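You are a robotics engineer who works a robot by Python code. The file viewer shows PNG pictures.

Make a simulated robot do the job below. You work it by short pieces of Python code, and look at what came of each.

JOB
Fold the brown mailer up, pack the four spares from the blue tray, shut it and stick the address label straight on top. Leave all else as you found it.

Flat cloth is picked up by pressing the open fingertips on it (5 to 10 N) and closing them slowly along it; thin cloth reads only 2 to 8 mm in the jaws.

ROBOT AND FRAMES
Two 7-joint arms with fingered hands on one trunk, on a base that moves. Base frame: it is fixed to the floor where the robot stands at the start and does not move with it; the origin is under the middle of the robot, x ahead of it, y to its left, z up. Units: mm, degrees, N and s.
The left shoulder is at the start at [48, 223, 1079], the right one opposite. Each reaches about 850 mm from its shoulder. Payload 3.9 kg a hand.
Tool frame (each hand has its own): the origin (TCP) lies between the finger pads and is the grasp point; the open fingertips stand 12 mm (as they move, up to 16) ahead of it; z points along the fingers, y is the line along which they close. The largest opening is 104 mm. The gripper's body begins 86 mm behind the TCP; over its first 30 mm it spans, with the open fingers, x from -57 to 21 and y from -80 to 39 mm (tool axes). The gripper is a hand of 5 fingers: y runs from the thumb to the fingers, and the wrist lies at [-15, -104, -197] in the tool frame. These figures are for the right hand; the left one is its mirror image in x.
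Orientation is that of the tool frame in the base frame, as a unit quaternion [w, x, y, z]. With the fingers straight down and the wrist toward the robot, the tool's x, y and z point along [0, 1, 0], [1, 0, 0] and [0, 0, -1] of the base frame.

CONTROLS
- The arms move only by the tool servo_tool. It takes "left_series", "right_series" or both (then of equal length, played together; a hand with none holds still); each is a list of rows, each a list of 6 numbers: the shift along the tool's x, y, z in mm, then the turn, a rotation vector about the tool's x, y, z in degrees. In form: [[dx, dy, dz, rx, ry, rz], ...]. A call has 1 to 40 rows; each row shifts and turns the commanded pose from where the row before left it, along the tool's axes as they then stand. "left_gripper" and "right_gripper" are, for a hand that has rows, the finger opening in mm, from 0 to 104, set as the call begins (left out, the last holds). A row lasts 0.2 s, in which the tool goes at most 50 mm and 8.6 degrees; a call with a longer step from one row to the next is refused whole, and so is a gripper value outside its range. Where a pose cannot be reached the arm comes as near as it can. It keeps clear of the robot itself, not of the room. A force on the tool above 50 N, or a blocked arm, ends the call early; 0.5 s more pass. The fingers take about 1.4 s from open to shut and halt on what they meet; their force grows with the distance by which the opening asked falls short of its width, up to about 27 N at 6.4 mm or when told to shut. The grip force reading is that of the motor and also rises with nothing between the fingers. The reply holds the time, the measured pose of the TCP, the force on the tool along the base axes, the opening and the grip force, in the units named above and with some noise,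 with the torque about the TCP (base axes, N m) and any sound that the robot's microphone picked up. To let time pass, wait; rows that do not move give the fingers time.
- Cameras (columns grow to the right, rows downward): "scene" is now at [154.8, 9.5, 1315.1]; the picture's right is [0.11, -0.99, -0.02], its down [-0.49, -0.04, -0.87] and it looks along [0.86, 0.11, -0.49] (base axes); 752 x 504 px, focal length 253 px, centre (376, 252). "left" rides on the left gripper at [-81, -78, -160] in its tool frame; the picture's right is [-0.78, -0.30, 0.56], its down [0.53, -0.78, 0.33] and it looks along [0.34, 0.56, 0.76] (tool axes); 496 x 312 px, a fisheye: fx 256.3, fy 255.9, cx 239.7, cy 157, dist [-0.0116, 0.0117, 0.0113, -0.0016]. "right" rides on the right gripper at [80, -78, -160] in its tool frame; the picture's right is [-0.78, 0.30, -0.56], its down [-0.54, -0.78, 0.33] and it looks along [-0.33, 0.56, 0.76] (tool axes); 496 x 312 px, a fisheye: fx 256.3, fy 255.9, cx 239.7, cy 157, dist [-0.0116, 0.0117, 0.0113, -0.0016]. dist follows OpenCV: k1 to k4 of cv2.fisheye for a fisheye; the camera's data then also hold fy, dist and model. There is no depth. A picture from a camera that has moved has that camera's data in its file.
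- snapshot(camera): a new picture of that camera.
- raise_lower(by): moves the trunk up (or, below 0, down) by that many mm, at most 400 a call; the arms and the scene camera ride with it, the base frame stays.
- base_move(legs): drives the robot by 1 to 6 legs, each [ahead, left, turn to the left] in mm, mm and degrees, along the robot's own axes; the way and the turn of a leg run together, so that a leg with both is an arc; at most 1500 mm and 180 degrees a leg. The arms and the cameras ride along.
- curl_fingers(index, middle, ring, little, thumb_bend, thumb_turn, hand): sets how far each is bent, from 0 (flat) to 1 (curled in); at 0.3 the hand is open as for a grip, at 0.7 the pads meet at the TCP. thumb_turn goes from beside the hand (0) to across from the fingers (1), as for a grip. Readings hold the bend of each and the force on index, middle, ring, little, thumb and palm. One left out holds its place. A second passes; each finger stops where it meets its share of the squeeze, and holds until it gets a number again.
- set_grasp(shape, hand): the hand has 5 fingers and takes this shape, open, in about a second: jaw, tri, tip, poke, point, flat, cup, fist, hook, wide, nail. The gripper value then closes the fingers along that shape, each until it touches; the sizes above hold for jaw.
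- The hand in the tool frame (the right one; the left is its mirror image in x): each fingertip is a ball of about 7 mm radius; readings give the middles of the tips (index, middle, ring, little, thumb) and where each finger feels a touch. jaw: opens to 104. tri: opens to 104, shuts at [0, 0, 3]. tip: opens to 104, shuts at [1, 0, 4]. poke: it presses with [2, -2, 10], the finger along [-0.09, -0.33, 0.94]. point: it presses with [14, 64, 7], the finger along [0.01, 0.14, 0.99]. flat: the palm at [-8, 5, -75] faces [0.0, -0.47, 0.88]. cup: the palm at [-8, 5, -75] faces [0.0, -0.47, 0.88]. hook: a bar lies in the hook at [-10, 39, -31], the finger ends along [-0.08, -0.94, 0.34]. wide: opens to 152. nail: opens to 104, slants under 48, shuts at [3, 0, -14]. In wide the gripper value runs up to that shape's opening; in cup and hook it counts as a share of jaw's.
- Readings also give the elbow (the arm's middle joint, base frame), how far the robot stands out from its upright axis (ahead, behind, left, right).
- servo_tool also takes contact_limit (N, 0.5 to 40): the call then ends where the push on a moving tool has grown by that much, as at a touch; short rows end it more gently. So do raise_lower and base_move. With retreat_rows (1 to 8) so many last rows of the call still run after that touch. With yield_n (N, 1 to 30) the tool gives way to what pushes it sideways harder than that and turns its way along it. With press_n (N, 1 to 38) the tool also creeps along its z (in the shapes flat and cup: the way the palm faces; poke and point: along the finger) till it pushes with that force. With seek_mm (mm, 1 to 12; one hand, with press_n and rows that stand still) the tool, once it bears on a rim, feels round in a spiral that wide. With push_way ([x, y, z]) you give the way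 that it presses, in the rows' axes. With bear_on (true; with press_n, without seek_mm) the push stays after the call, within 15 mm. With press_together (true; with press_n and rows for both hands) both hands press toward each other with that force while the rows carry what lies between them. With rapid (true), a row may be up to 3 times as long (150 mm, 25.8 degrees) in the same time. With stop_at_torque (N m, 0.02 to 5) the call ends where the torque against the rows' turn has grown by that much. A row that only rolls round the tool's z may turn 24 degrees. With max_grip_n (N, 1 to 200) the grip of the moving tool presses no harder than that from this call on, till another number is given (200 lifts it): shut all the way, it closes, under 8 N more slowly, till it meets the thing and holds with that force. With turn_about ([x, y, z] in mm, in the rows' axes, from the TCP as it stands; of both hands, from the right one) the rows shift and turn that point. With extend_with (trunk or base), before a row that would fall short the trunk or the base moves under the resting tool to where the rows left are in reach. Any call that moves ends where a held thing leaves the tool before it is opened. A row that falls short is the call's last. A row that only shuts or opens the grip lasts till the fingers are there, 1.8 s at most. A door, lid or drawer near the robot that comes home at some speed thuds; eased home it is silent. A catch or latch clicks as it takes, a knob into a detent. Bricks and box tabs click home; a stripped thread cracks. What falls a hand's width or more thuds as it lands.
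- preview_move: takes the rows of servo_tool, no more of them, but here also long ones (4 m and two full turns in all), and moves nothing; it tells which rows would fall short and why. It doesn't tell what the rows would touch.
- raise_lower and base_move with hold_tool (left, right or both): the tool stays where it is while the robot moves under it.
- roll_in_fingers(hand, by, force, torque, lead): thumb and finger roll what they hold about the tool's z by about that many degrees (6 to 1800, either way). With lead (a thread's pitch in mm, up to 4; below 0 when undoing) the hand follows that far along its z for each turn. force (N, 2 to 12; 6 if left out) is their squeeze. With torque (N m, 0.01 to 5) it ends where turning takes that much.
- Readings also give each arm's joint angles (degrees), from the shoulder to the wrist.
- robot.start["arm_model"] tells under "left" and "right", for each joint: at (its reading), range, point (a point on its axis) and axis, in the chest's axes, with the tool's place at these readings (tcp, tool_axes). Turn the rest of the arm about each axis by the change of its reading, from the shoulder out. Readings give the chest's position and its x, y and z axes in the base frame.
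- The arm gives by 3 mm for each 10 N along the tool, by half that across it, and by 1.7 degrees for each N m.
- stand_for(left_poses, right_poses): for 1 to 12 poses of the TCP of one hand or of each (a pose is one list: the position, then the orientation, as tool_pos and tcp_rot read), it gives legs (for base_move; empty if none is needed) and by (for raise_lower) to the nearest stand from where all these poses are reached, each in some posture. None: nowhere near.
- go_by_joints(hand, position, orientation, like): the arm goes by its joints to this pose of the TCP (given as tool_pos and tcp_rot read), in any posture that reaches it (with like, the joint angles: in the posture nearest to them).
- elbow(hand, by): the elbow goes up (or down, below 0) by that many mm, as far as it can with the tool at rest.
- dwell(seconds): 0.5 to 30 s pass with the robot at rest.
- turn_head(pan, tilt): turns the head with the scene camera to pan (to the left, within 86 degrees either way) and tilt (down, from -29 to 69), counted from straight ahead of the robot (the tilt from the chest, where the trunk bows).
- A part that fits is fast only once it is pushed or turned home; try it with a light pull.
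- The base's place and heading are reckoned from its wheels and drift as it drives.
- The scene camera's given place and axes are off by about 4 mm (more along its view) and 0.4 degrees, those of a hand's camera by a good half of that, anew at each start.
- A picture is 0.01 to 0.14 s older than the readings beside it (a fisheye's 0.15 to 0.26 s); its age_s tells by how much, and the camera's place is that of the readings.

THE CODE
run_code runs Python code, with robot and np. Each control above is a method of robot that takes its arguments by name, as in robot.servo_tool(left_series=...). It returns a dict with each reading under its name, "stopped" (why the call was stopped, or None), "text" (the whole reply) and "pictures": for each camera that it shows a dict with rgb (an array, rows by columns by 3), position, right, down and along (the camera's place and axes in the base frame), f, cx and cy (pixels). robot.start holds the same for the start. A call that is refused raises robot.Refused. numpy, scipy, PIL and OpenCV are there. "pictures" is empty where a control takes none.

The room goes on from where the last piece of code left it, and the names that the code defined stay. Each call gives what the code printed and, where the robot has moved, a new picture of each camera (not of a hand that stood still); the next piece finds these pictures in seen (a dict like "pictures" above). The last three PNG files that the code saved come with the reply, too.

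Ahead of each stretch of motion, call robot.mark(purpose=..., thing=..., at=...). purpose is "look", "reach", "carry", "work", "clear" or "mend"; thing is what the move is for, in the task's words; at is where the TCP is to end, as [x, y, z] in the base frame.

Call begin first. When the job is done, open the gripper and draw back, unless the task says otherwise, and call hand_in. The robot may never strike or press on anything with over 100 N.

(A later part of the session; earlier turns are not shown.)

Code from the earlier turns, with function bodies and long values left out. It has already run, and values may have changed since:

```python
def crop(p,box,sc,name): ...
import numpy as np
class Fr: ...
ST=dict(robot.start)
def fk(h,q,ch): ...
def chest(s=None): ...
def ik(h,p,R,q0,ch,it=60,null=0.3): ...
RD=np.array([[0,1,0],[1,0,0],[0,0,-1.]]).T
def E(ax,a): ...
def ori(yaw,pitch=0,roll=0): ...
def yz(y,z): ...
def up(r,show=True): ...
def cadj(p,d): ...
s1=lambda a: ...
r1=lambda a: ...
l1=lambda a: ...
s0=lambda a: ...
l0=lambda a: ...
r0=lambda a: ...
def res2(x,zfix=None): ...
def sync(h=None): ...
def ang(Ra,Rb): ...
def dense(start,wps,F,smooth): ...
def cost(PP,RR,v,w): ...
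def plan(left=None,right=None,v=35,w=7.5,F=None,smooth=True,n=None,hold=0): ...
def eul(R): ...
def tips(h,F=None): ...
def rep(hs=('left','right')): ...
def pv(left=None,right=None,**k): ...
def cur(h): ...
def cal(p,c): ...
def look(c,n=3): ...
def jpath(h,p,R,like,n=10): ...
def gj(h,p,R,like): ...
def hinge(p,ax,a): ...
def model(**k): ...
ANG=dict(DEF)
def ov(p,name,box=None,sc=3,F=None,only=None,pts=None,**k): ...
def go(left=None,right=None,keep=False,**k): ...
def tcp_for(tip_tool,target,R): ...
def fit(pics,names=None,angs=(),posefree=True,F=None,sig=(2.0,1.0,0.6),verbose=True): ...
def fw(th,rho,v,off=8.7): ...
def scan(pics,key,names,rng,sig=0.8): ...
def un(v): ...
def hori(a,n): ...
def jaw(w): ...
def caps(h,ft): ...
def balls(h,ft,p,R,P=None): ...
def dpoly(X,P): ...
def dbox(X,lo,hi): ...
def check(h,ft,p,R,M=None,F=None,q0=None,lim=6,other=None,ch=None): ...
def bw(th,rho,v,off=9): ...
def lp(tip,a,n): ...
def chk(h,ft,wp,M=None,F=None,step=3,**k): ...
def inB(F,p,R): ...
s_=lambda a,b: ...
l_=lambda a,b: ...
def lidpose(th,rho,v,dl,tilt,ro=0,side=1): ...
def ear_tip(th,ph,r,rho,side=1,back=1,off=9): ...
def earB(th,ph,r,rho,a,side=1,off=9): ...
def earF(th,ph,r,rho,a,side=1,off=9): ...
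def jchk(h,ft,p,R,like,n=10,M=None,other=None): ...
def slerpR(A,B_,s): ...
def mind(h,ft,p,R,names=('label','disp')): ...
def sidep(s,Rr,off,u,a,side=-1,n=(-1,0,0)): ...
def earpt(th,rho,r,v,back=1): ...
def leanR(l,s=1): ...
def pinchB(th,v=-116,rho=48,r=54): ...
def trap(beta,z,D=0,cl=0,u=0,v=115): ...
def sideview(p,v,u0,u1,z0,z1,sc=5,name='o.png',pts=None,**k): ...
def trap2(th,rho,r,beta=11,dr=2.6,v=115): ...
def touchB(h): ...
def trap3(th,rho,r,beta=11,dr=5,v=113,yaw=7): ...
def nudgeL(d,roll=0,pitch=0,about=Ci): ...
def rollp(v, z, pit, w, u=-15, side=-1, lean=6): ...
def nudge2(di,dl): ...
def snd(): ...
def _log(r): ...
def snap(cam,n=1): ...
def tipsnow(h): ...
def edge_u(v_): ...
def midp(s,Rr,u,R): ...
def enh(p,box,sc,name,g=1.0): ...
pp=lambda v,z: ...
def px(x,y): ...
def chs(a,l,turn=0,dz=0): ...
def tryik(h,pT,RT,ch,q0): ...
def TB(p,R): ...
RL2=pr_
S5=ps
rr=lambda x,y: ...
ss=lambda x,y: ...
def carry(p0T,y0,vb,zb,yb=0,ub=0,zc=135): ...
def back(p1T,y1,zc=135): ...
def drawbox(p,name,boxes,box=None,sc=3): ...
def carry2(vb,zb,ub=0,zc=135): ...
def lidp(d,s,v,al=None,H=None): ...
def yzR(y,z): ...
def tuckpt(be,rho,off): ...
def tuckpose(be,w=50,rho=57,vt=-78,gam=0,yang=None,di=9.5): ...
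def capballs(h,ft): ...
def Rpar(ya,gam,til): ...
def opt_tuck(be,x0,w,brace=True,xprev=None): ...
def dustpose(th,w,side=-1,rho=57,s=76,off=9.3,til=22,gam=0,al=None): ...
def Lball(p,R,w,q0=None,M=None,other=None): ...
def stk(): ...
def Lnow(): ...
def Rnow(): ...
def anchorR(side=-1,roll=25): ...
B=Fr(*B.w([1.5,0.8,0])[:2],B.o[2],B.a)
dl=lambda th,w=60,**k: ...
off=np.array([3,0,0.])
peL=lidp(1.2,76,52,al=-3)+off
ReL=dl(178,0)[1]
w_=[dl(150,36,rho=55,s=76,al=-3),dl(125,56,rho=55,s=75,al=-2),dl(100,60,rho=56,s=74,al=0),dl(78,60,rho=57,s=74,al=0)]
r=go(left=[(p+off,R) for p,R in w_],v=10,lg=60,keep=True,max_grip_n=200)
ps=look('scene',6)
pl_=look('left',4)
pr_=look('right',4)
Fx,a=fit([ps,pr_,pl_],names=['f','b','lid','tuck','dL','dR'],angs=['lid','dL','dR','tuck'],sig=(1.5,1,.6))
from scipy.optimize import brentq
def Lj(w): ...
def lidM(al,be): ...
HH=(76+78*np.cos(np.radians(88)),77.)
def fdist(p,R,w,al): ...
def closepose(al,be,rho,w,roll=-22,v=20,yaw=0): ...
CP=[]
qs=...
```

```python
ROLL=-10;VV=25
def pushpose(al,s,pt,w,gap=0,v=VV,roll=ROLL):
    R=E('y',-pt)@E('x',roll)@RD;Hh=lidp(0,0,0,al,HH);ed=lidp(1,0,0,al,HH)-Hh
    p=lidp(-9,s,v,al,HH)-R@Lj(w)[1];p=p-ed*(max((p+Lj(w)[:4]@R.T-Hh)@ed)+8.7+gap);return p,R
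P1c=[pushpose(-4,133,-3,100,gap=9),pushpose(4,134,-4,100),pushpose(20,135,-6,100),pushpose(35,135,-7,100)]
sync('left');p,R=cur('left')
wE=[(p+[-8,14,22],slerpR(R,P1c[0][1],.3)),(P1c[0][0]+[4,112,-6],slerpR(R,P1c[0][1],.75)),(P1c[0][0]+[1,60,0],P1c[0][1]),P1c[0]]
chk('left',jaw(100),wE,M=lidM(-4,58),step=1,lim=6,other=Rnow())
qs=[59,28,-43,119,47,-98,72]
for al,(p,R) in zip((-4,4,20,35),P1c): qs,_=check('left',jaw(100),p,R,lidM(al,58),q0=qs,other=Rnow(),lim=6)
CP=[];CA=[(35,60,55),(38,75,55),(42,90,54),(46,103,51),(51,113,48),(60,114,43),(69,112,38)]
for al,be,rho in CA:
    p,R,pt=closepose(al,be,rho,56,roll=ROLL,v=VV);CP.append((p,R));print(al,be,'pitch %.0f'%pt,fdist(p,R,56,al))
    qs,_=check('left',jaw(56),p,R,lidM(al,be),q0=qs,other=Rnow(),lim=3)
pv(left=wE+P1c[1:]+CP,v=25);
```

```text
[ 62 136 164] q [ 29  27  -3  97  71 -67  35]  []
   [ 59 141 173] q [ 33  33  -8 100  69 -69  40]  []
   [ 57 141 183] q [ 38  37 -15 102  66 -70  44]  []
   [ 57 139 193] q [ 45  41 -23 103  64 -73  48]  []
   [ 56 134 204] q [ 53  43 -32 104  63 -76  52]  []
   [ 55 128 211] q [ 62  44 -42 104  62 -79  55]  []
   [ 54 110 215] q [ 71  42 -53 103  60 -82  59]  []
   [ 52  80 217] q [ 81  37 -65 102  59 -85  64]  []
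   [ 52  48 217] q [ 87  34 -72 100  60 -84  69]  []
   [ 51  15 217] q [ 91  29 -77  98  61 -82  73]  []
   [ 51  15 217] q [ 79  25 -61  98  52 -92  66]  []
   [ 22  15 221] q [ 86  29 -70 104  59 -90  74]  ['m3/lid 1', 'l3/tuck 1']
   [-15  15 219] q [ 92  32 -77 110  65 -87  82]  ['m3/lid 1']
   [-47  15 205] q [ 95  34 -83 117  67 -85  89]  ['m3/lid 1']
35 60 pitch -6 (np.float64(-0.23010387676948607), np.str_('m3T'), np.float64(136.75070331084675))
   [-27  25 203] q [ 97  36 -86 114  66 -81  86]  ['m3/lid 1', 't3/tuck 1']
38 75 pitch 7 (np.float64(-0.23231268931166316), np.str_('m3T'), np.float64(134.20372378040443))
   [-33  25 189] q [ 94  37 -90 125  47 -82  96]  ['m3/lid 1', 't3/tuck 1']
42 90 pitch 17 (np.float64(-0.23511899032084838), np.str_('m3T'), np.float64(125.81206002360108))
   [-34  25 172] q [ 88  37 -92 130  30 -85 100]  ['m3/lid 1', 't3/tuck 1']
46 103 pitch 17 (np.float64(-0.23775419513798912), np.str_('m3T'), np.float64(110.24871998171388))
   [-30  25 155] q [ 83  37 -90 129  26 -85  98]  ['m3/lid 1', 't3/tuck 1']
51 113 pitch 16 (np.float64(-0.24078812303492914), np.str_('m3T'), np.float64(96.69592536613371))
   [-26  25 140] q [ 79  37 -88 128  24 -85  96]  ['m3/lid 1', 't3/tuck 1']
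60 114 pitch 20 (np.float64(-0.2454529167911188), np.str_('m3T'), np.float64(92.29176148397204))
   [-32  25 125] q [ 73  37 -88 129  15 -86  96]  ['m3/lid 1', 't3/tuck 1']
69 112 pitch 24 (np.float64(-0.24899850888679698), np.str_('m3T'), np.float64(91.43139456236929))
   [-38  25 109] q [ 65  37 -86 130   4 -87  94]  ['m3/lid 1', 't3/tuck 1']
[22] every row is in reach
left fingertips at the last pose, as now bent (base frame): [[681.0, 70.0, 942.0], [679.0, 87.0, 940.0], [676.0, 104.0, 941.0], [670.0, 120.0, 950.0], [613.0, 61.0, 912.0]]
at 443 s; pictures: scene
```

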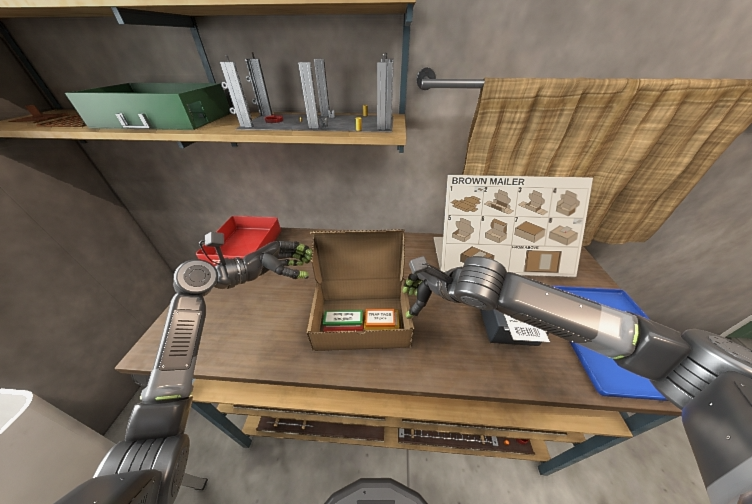

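```python
P1c=[pushpose(-4,128,-3,100,gap=13),pushpose(4,129,-4,100),pushpose(22,131,-6,100),pushpose(35,133,-7,100)]
sync('left');p,R=cur('left')
wE=[(p+[-6,14,22],slerpR(R,P1c[0][1],.3)),(P1c[0][0]+[4,112,-6],slerpR(R,P1c[0][1],.75)),(P1c[0][0]+[1,60,0],P1c[0][1]),P1c[0]]
robot.mark(purpose="reach",thing="lid of the mailer",at=B.w(P1c[0][0]).tolist())
r=go(left=wE,v=22,lg=100,quiet=False)
robot.mark(purpose="work",thing="lid of the mailer (shut it, flaps inside)",at=B.w(CP[-1][0]).tolist())
r=go(left=P1c[1:3],v=12,keep=True)
print(touchB('left'),touchB('right'),B.R.T@ST['right_wrist_force'])
ps=look('scene',6);pl_=look('left',4);pr_=look('right',4);ANG.update(b=88,lid=24)
Fx,a=fit([ps,pr_,pl_],names=['f','lid','tuck','dL','dR'],angs=['lid','dL','dR','tuck'],sig=(2,1,.6),posefree=False)
ov(ps,'a.png',(280,200,450,370),6,only=['f','tuck','lid'],**a)
ov(pl_,'b.png',None,2.2,only=['lid','tuck'],**a)
ov(pr_,'c.png',None,2.2,only=['lid','tuck'],**a)
```

```text
t 446.0 stopped: None
  ! right_touch: [[1.5, 39.8, 10.8], -, -, -, [-5.2, -41.9, 10.4]]
left tcp [ 56.2  17.9 211. ] ypr [ 0.9 -3.3 -9.9] err [ 1.4  3.  -0.9] 0.4 F [0.9 0.2 0.6] w 95.8 ff [0.1, 0.0, 0.0, 0.0, 0.0, 0.0]
   idx [113.2  12.6 205.9] mid [111.9  28.5 201. ] thumb [ -0.8  17.5 213.5] q [  64   14  -40   97   34 -104   52]
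t 447.9 stopped: None
  ! left_touch: [[-6.0, 46.9, 6.9], -, -, -, -]
  ! right_touch: [[1.2, 38.7, 11.0], -, -, -, [-5.2, -40.1, 10.9]]
left tcp [-17.4  17.2 211.4] ypr [  1.   -6.2 -10.1] err [ 1.   2.4 -2.1] 0.2 F [ 2.8  0.2 -0.9] w 98.6 ff [2.3, 0.0, 0.1, 0.0, 0.1, 0.0]
   idx [ 34.   10.8 202.2] mid [ 37.8  27.5 198.6] thumb [-74.1  17.3 216.7] q [  66   20  -45  112   45 -110   66]
[[28.6, 10.0, 200.7], None, None, None, None] [[29.7, -117.0, 78.8], None, None, None, [-49.4, -116.4, 78.5]] [-3.8 -1.  17.6]
fit: T [165.2 -15.6   0. ] angle 6.25 {'lid': np.float64(23.6), 'dL': np.float64(90.6), 'dR': np.float64(92.1), 'tuck': np.float64(55.3)}
at 448 s; pictures: scene, left, a.png, b.png, c.png
```

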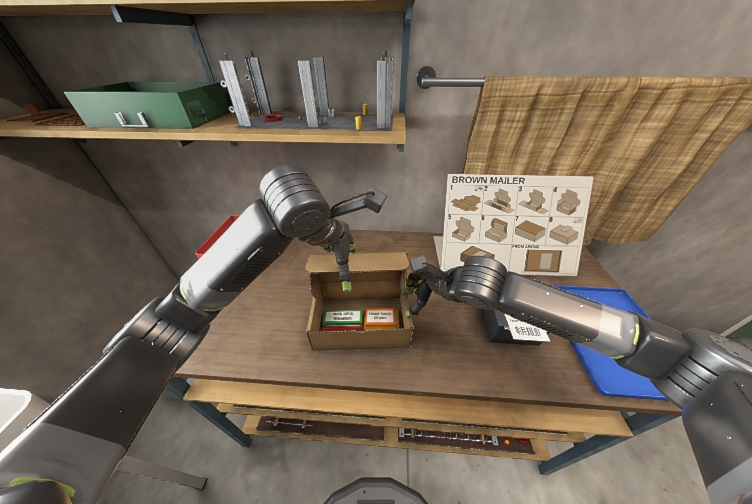

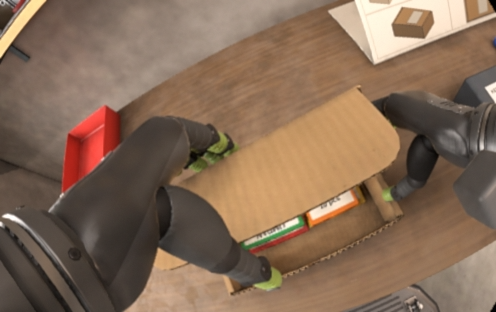

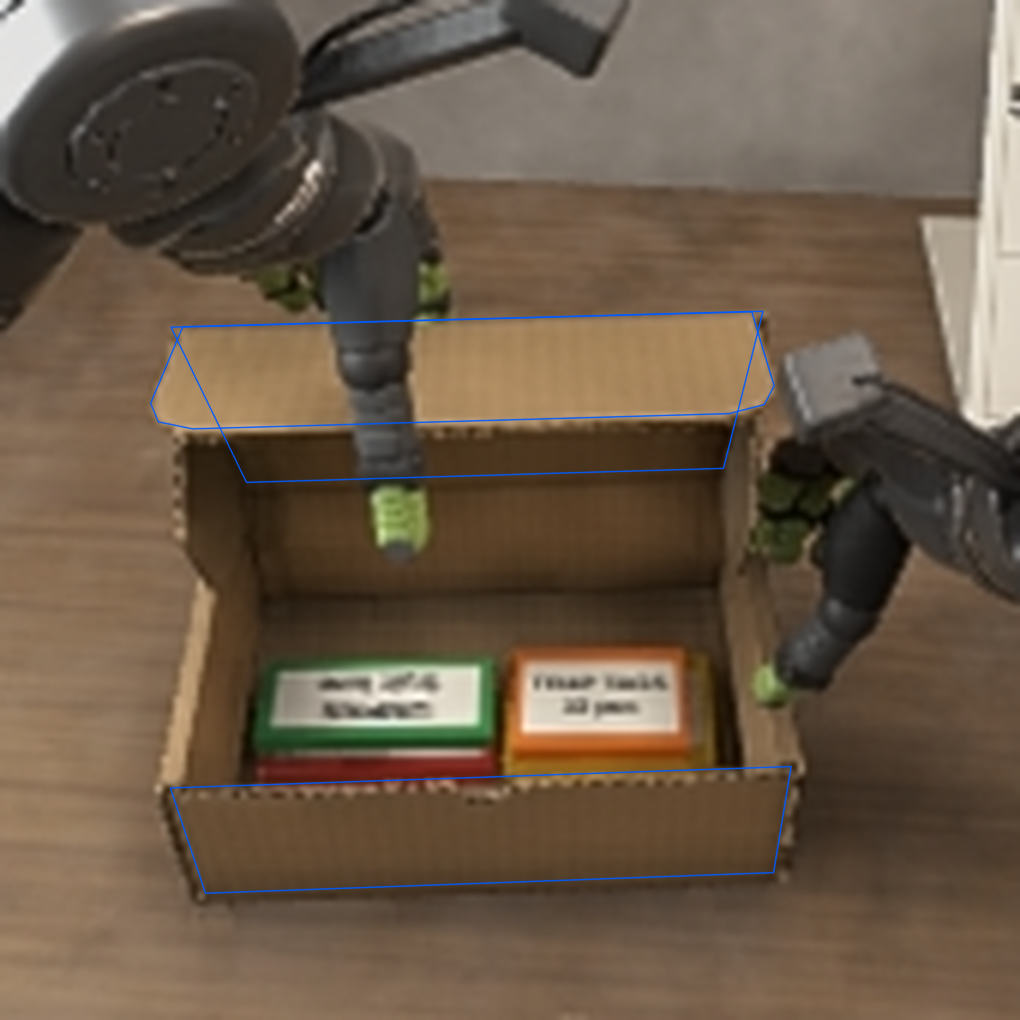

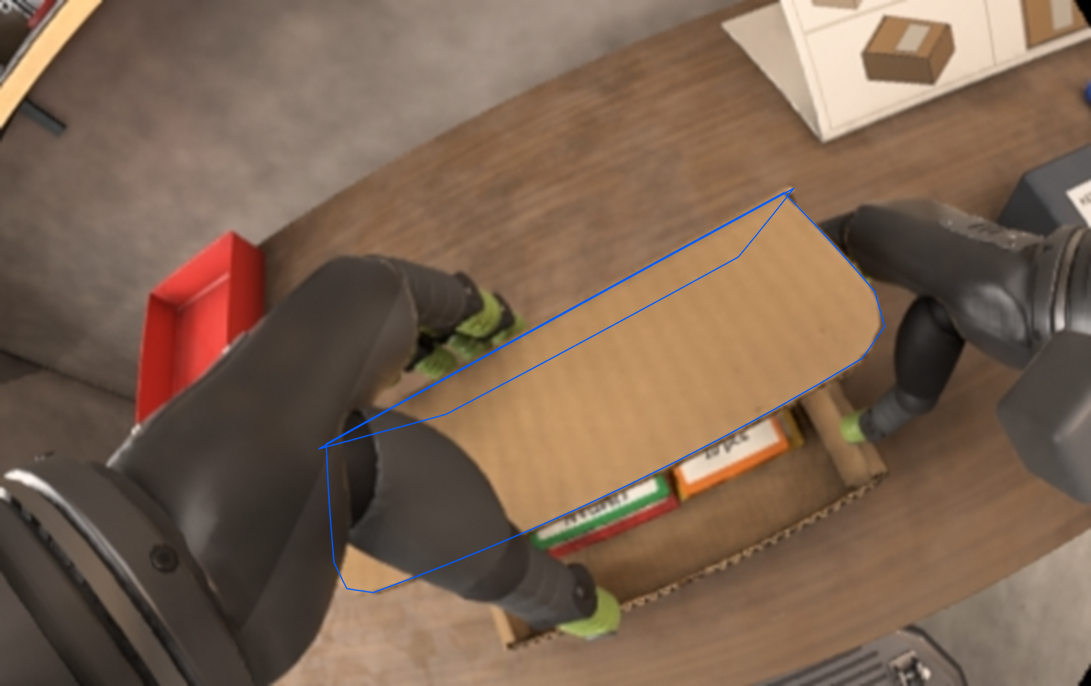

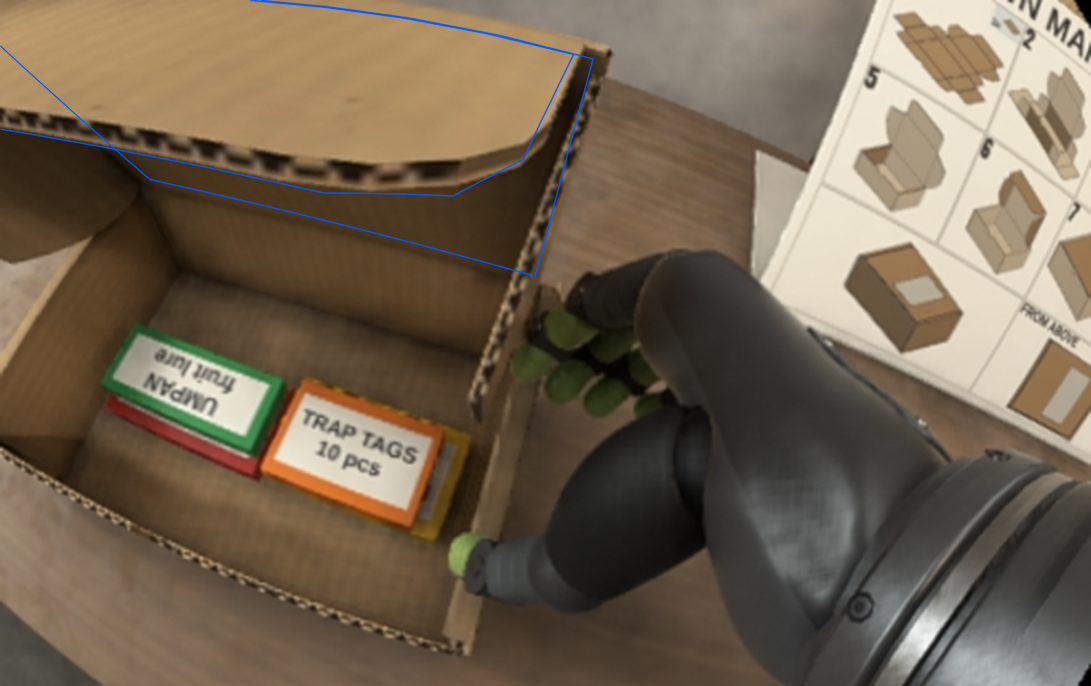

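```python
CA=[(42,58,56),(44,75,55),(47,90,54),(50,103,51),(54,113,48),(61,114,43),(69,112,38)]
CP=[closepose(al,be,rho,56,roll=ROLL,v=VV)[:2] for al,be,rho in CA]
r=go(left=[pushpose(33,132,-7,100),pushpose(42,133,-8,100)],v=12,keep=True)
print(touchB('left'))
pc=pushpose(42,134,-8,56);print(pc[0],CP[0][0])
r=go(left=[pc],v=7,lg=56,keep=True,hold=1)
print(touchB('left'),touchB('right'),B.R.T@ST['right_wrist_force'])
ps=look('scene',4);pl_=look('left',4);pr_=look('right',4);ANG.update(b=88,lid=44,tuck=55)
Fx,a=fit([ps,pr_,pl_],names=['f','lid','tuck'],angs=['lid','tuck'],sig=(2,1,.6),posefree=False)
ov(ps,'a.png',(280,200,450,370),6,only=['f','tuck','lid'],**a)
ov(pl_,'b.png',None,2.2,only=['lid','tuck'],**a)
```

```text
t 449.3 stopped: None
  ! left_touch: [[-4.5, 44.3, 10.7], -, -, -, -]
  ! right_touch: [[1.8, 40.2, 11.4], -, -, -, [-5.2, -41.4, 10.7]]
left tcp [-57.6  15.8 194.6] ypr [ 1.8 -8.3 -9.9] err [ 1.8  1.  -0.8] 0.4 F [2.2 1.5 1.3] w 99.2 ff [1.8, 0.0, 0.0, 0.1, 0.0, 0.1]
   idx [-11.    9.6 183.1] mid [ -3.   26.5 179.8] thumb [-114.1   15.5  201.9] q [  66   25  -52  118   50 -109   75]
[[-15.1, 9.8, 178.6], None, None, None, None]
[-38.3  14.9 193.1] [-42.5  25.4 190.9]
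t 450.8 stopped: None
  ! left_touch: [-, [14.4, 39.8, 11.2], -, -, [4.8, -38.7, 10.9]]
  ! right_touch: [[1.8, 40.2, 10.9], -, -, -, [-5.0, -41.2, 11.1]]
left tcp [-38.  15. 194.] ypr [ 1.8 -8.6 -9.8] err [0.3 0.1 0.9] 0.5 F [ 1.  -0.6  1.4] w 67.1 ff [0.1, 1.3, 0.1, 0.0, 0.8, 0.0]
   idx [  6.8   7.9 184. ] mid [  2.3  25.3 182.1] thumb [-73.5  13.6 195.8] q [  72   27  -58  114   54 -103   76]
[None, [-0.7, 27.4, 174.8], None, None, [-78.0, 17.6, 188.2]] [[30.6, -115.5, 77.9], None, None, None, [-51.0, -114.9, 77.3]] [-3.  -1.9 18.5]
fit: T [165.2 -15.6   0. ] angle 6.25 {'lid': np.float64(41.3), 'tuck': np.float64(62.1)}
at 451 s; pictures: scene, left, a.png, b.png
```

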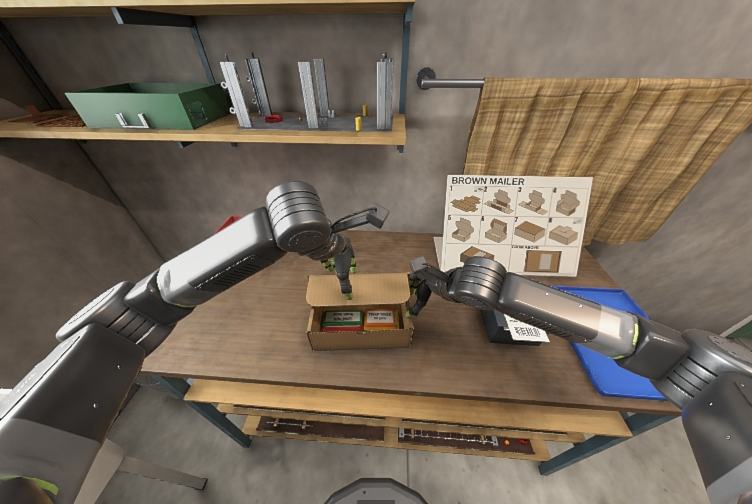

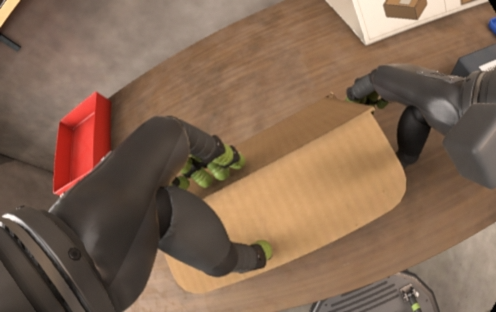

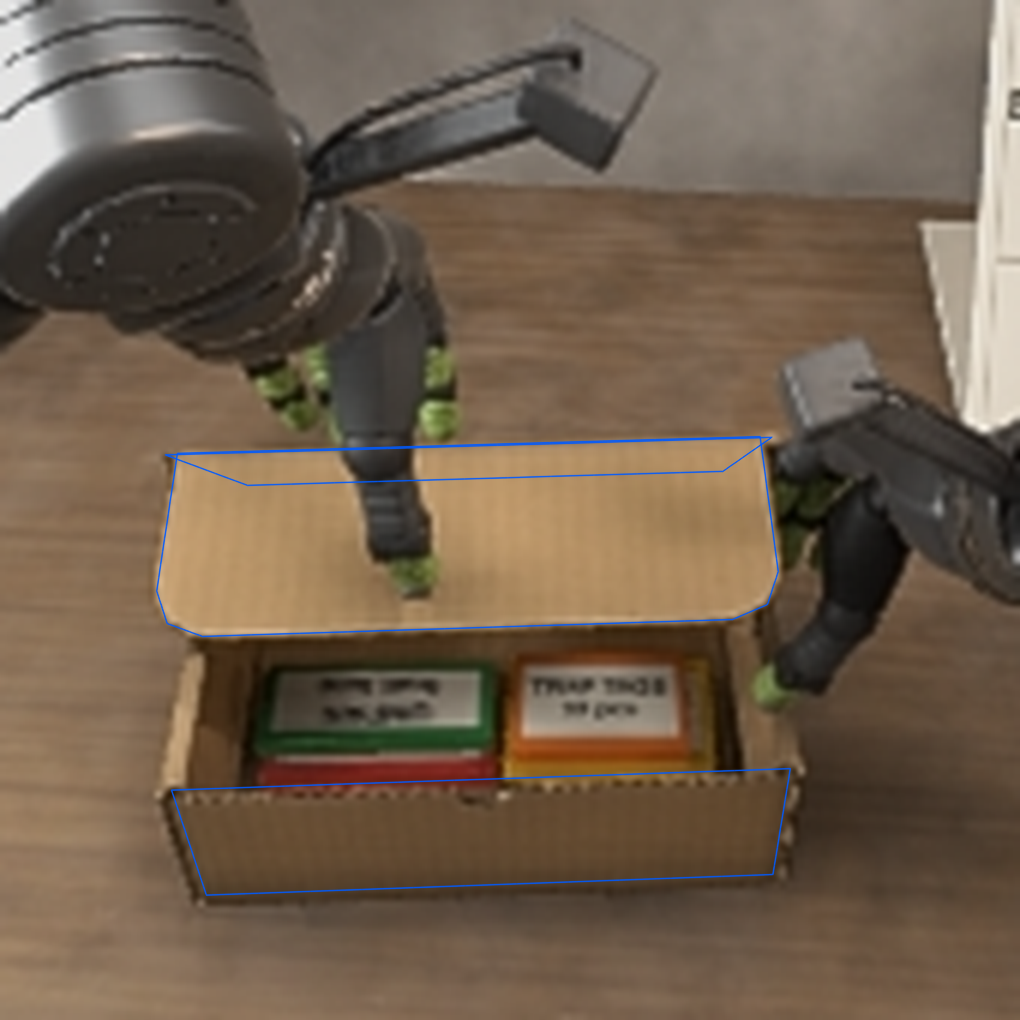

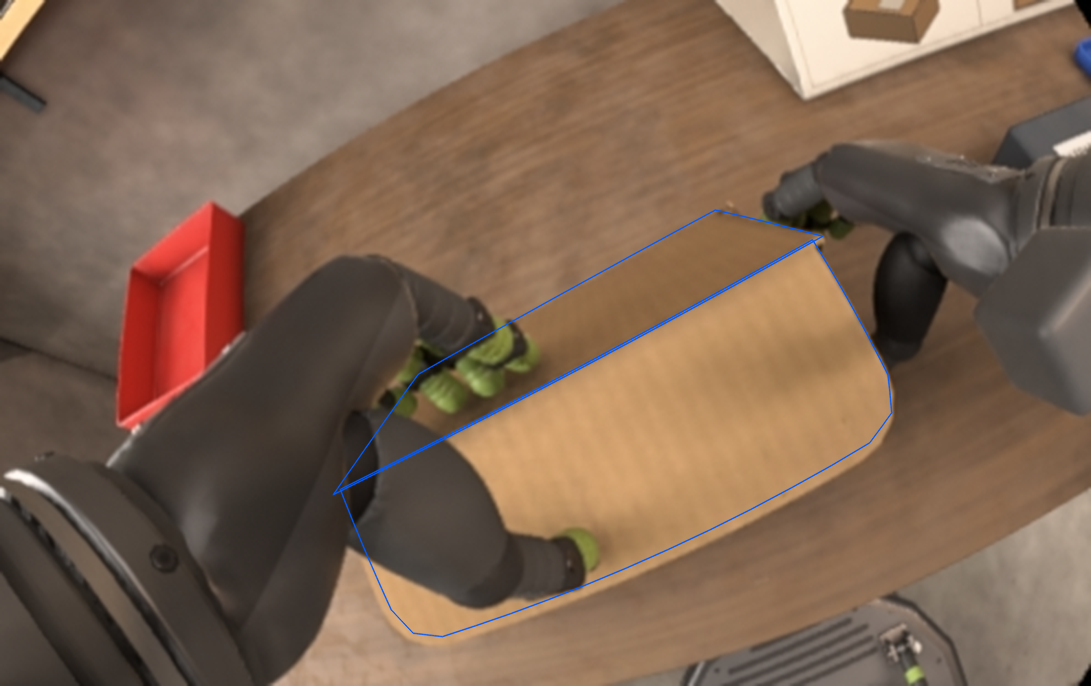

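```python
HH=(77.,77.)
CA=[(43,76,56),(46,90,54),(50,103,51),(54,114,48),(61,115,43),(69,113,38)]
CP=[closepose(al,be,rho,56,roll=ROLL,v=16)[:2] for al,be,rho in CA]
r=go(left=CP[:4],v=8,w=4,keep=True)
print(touchB('left'),touchB('right'),B.R.T@ST['right_wrist_force'])
ps=look('scene',4);pl_=look('left',4);pr_=look('right',4);ANG.update(b=89.5,lid=54,tuck=110)
Fx,a=fit([ps,pr_,pl_],names=['f','lid','tuck'],angs=['lid','tuck'],sig=(3,2,1,.6),posefree=False)
ov(ps,'a.png',(280,200,450,370),6,only=['f','tuck','lid'],**a)
ov(pl_,'b.png',None,2.2,only=['lid','tuck','f'],**a)
ov(pr_,'c.png',None,2.2,only=['lid','tuck','f'],**a)
```

```text
t 453.7 stopped: None
  ! left_touch: [-, [11.1, 24.7, 7.4], -, -, [0.3, -28.1, 5.2]]
  ! right_touch: [[5.0, 40.0, 9.8], -, -, -, [-4.8, -40.5, 10.9]]
left tcp [-34.4  16.5 135.4] ypr [-3.7 19.4 -9.5] err [-4.2  0.1  1.1] 0.4 F [-4.4 -0.7  3.1] w 54.2 ff [0.0, 0.6, 0.1, 0.0, 4.9, 0.1]
   idx [  3.    9.7 145.1] mid [ -3.2  26.1 139.2] thumb [-64.4  16.3 121.4] q [ 62  34 -74 129  13 -90  85]
[None, [-8.0, 26.0, 134.8], None, None, [-59.2, 16.0, 121.3]] [[30.3, -113.2, 80.0], None, None, None, [-50.7, -114.9, 77.3]] [-0.7 -1.4 17.2]
fit: T [165.2 -15.6   0. ] angle 6.25 {'lid': np.float64(56.3), 'tuck': np.float64(110.7)}
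at 454 s; pictures: scene, left, a.png, b.png, c.png
```

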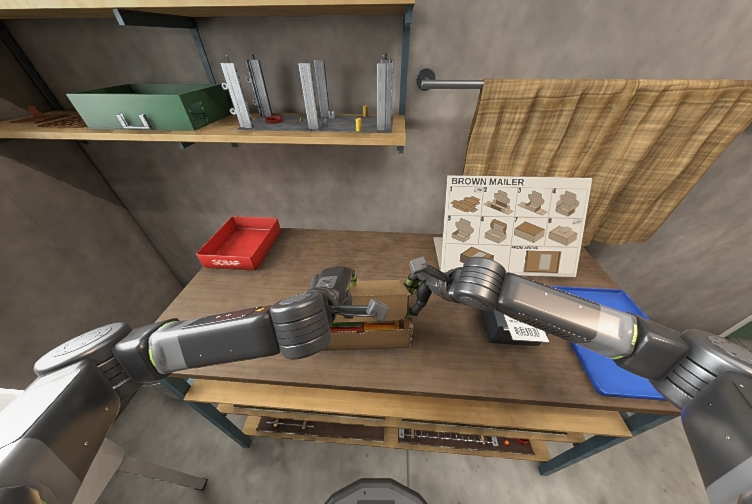

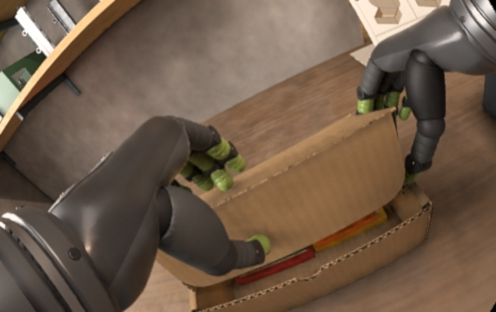

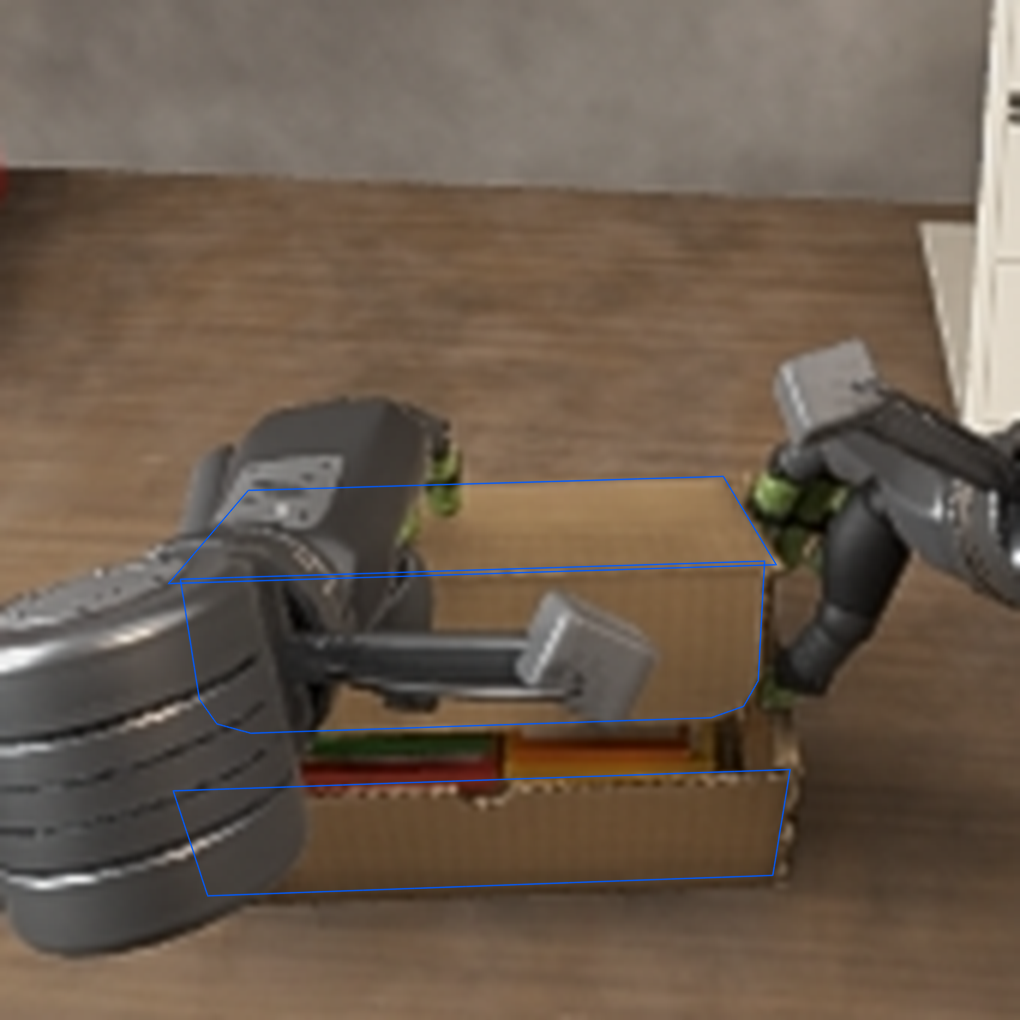

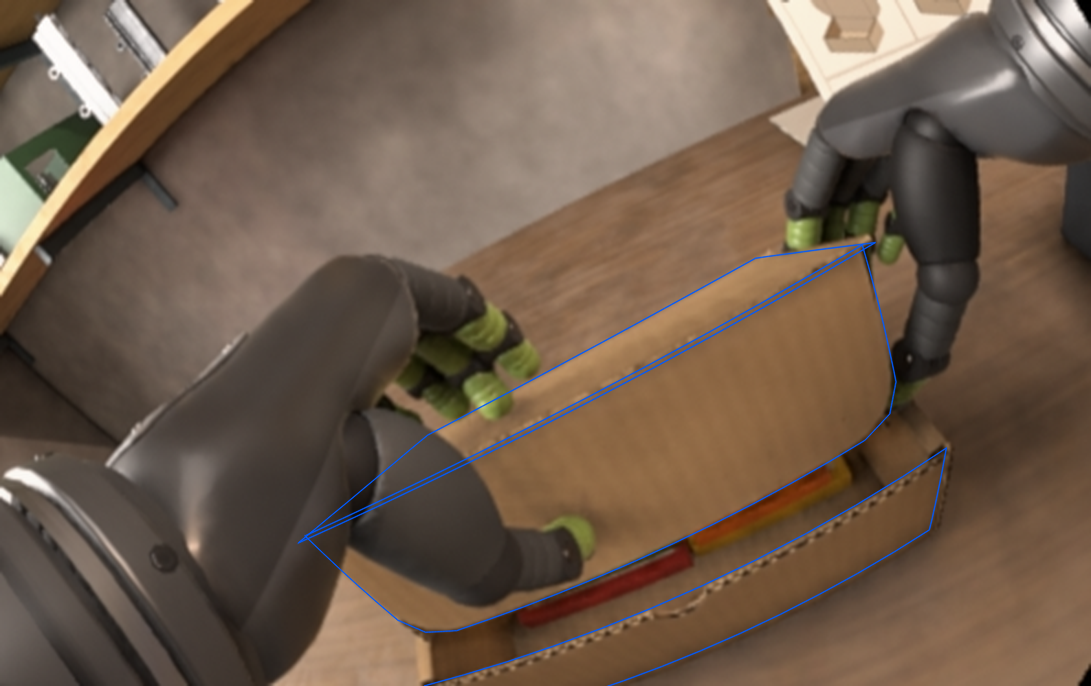

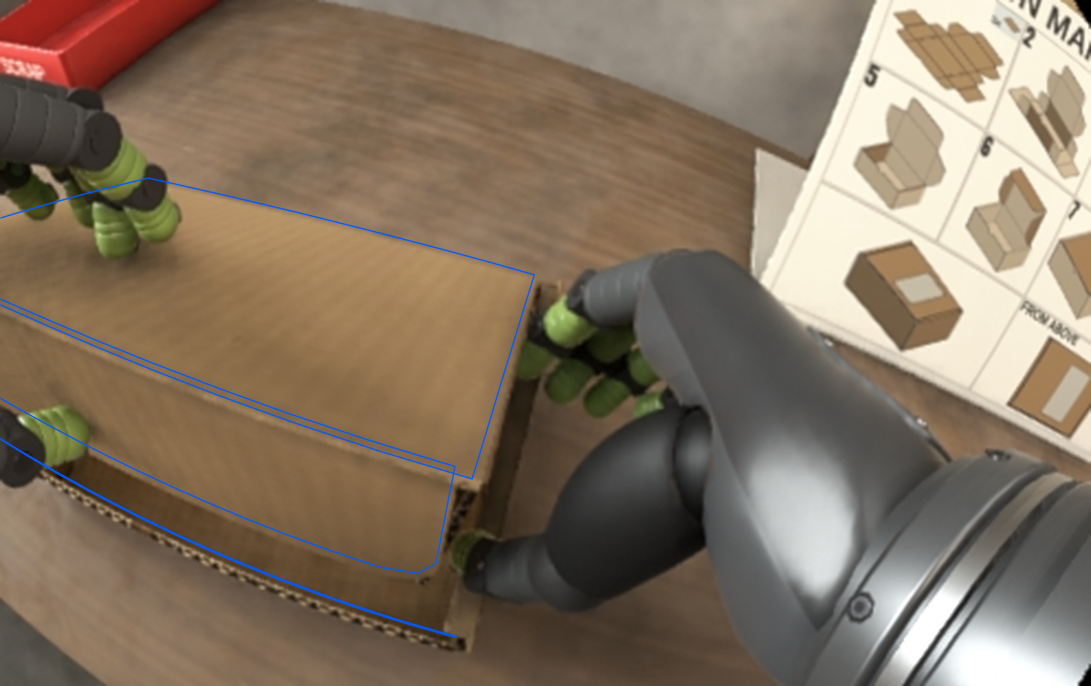

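```python
r=go(left=[(p+[2,0,0],R) for p,R in CP[4:]],v=6,w=4,keep=True)
print(touchB('left'),touchB('right'),B.R.T@ST['right_wrist_force'])
ps=look('scene',4);pl_=look('left',4);pr_=look('right',4);ANG.update(b=89.5,lid=70,tuck=110)
Fx,a=fit([ps,pr_,pl_],names=['f','lid'],angs=['lid'],sig=(2,1,.6),posefree=False)
ov(pl_,'b.png',None,2.2,only=['lid','f'],**a)
ov(pr_,'c.png',None,2.2,only=['lid','f'],**a)
```

```text
t 455.2 stopped: None
  ! left_touch: [-, [15.7, 32.1, 10.5], -, -, [1.1, -27.9, 4.5]]
  ! right_touch: [[4.4, 38.5, 11.3], -, -, -, [-5.0, -40.8, 11.1]]
left tcp [-39.3  16.6 111.1] ypr [-4.5 24.4 -9.2] err [-2.3  0.2  2.1] 0.7 F [-4.   0.4  6. ] w 55.1 ff [0.1, 7.8, 0.0, 0.0, 4.5, 0.1]
   idx [ -2.6   9.6 124.5] mid [ -5.3  26.2 119.4] thumb [-69.   16.5  94.7] q [ 58  35 -79 130   2 -88  88]
[None, [-4.6, 30.0, 112.2], None, None, [-62.9, 17.0, 95.5]] [[28.8, -113.1, 81.0], None, None, None, [-51.0, -115.0, 79.1]] [-1.  -1.9 17.6]
fit: T [165.2 -15.6   0. ] angle 6.25 {'lid': np.float64(68.0)}
at 455 s; pictures: scene, left, b.png, c.png
```

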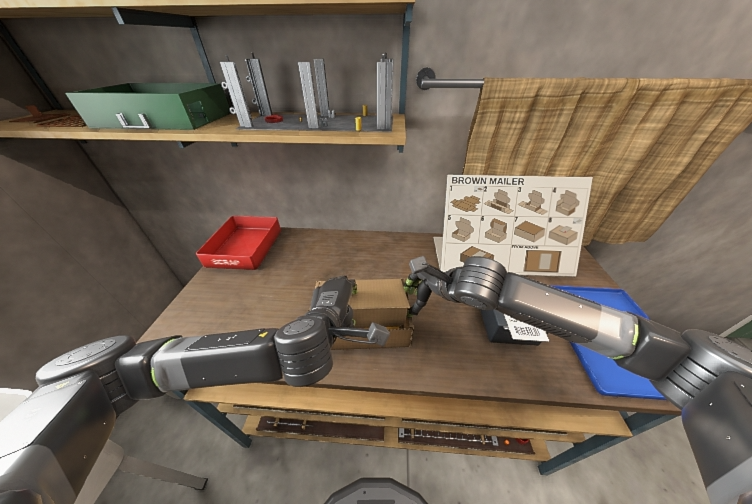

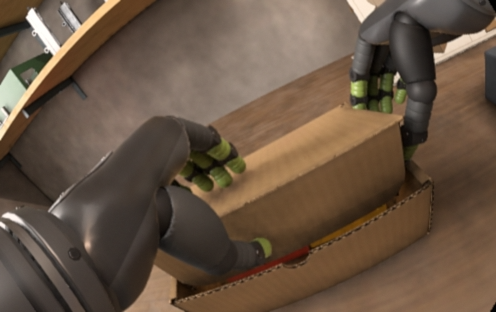

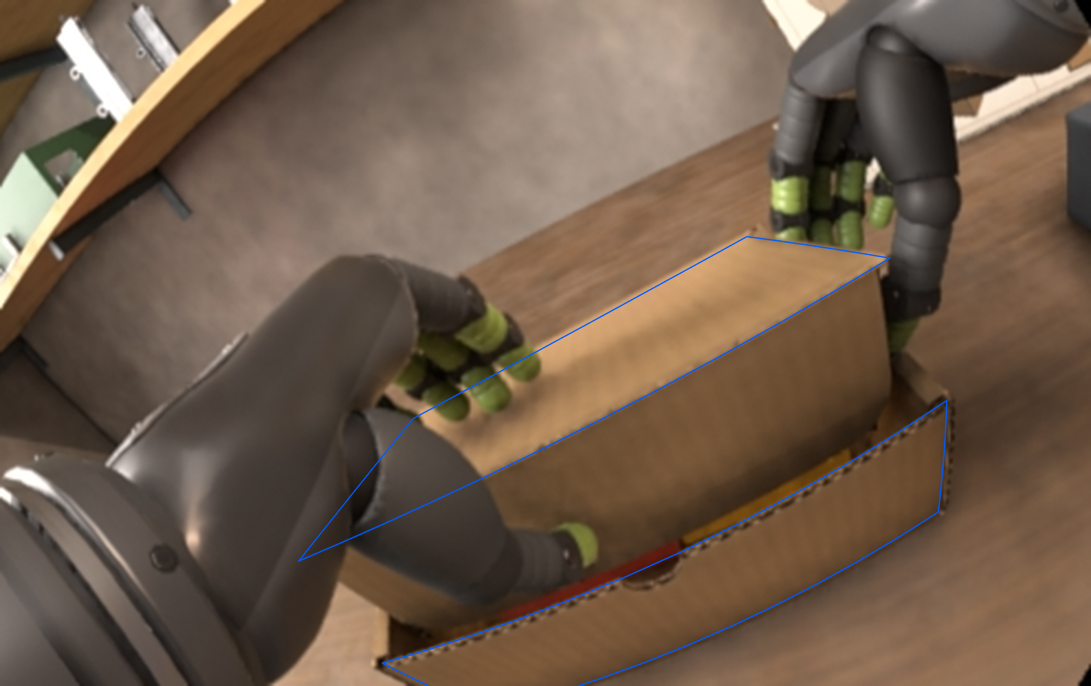

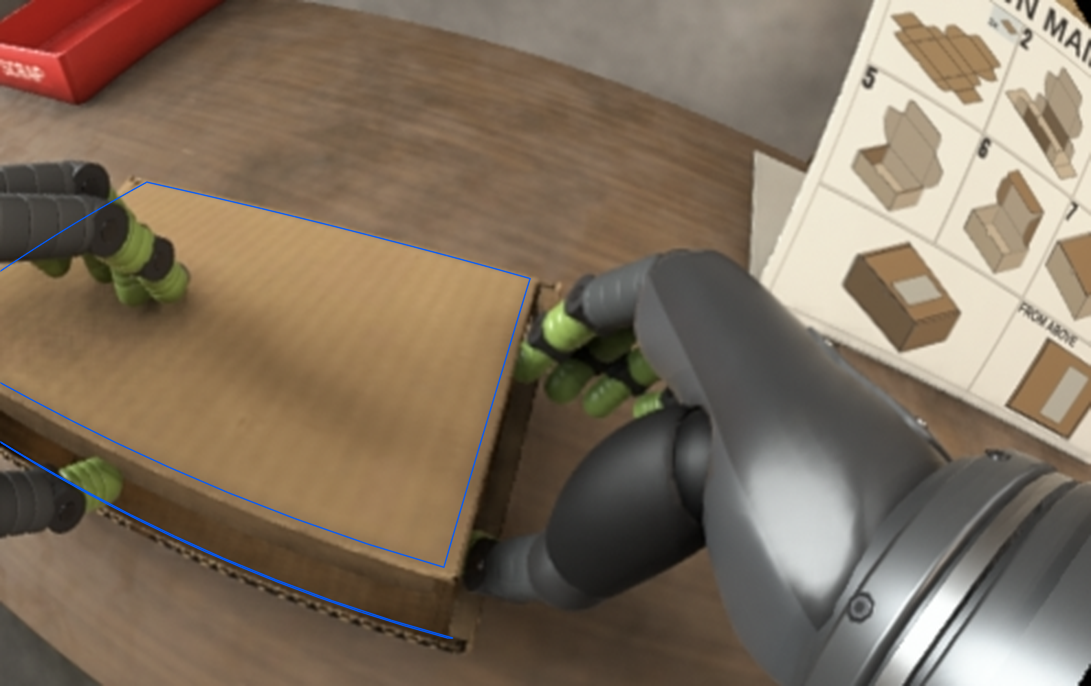

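```python
pp1=pushpose(70,100,16,56,v=24,roll=-7);pp2=pushpose(71,120,5,56,v=20,roll=-3)
print(pp1[0],pp2[0])
r=go(left=[pp1,pp2],v=8,w=4,keep=True,lg=60)
print(touchB('left'),touchB('right'),snd())
pl_=look('left',4);pr_=look('right',4);ANG.update(b=89.5,lid=70,tuck=102)
ov(pl_,'b.png',None,2.2,only=['lid','f'])
ov(pr_,'c.png',None,2.2,only=['lid','f'])
```

```text
[-49.1  13.6 114.8] [-68.9   9.2 125.8]
t 456.8 stopped: None
  ! left_touch: [-, [15.8, 36.9, 11.5], -, -, -]
  ! right_touch: [[2.7, 38.1, 10.9], -, -, -, [-5.2, -42.0, 11.3]]
left tcp [-70.    9.  127.8] ypr [-0.3  5.2 -2.9] err [-1.1 -0.2  2. ] 0.3 F [2.3 1.1 3.1] w 62.6 ff [0.1, 3.7, 0.0, 0.1, 0.0, 0.1]
   idx [-30.9   2.6 127.8] mid [-31.4  20.3 127.1] thumb [-107.3    8.8  121.5] q [  64   27  -70  127   29 -105   82]
[None, [-32.2, 24.2, 118.9], None, None, None] [[30.5, -115.3, 79.3], None, None, None, [-50.0, -115.3, 77.3]] []
at 457 s; pictures: scene, left, b.png, c.png
```

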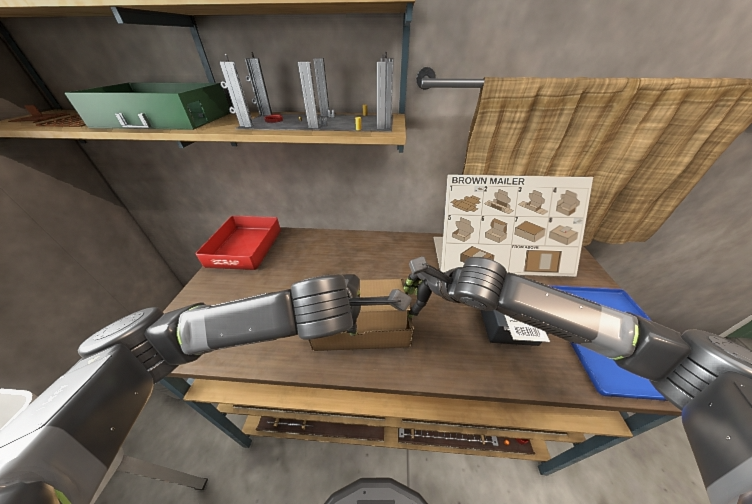

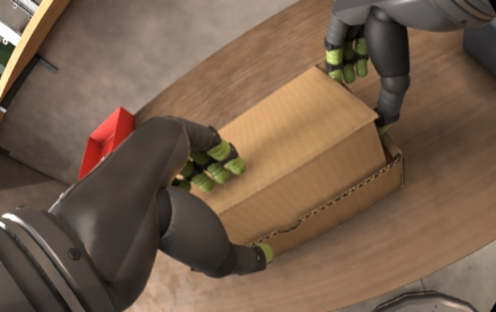

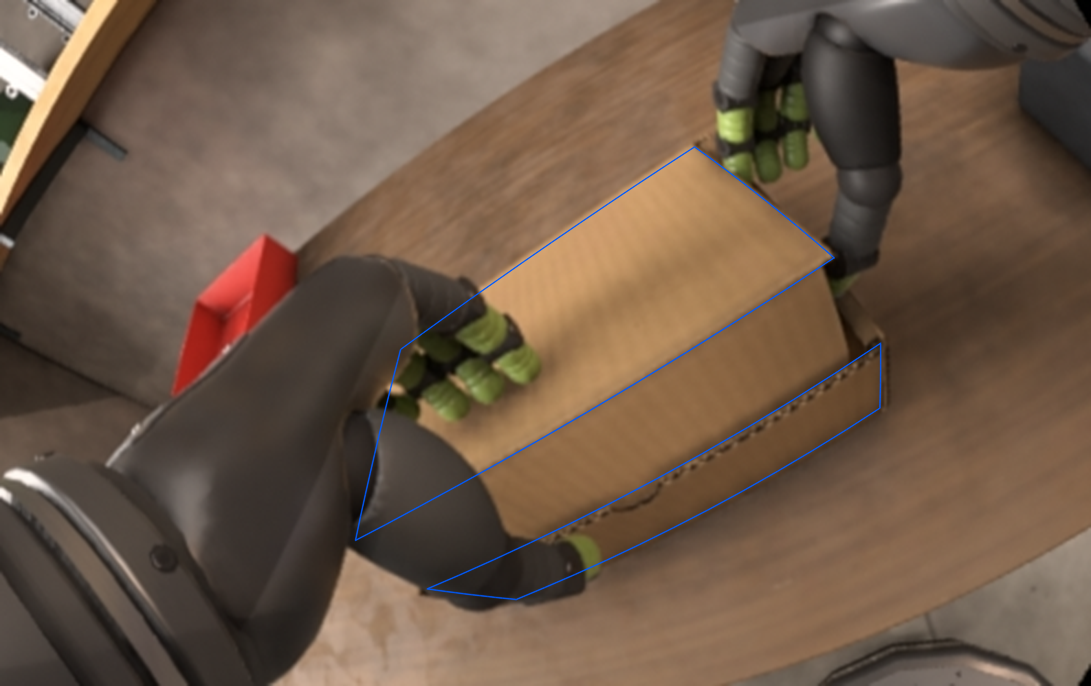

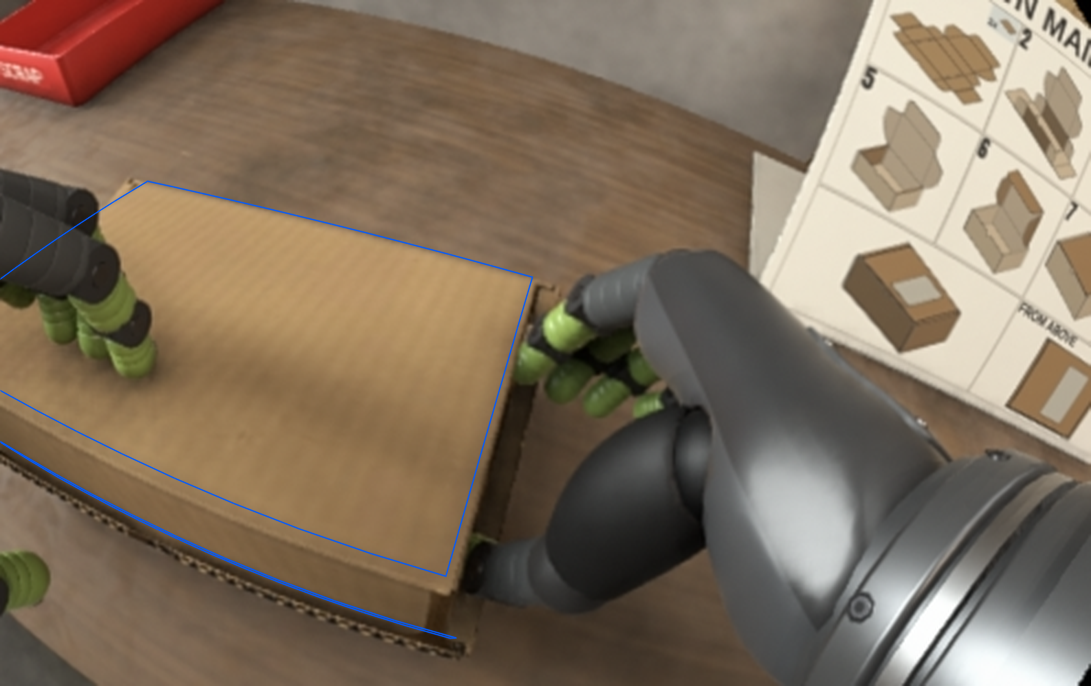

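```python
r2=lambda x,y:(RL2,10+x/6,y/6)
crop(S5,(475,280,565,355),10,'c.png')
crop(RL2,(200,0,400,120),5.5,'a.png')
crop(S5,(490,210,595,280),10,'b.png')
```

```text
at 457 s; pictures: c.png, a.png, b.png
```

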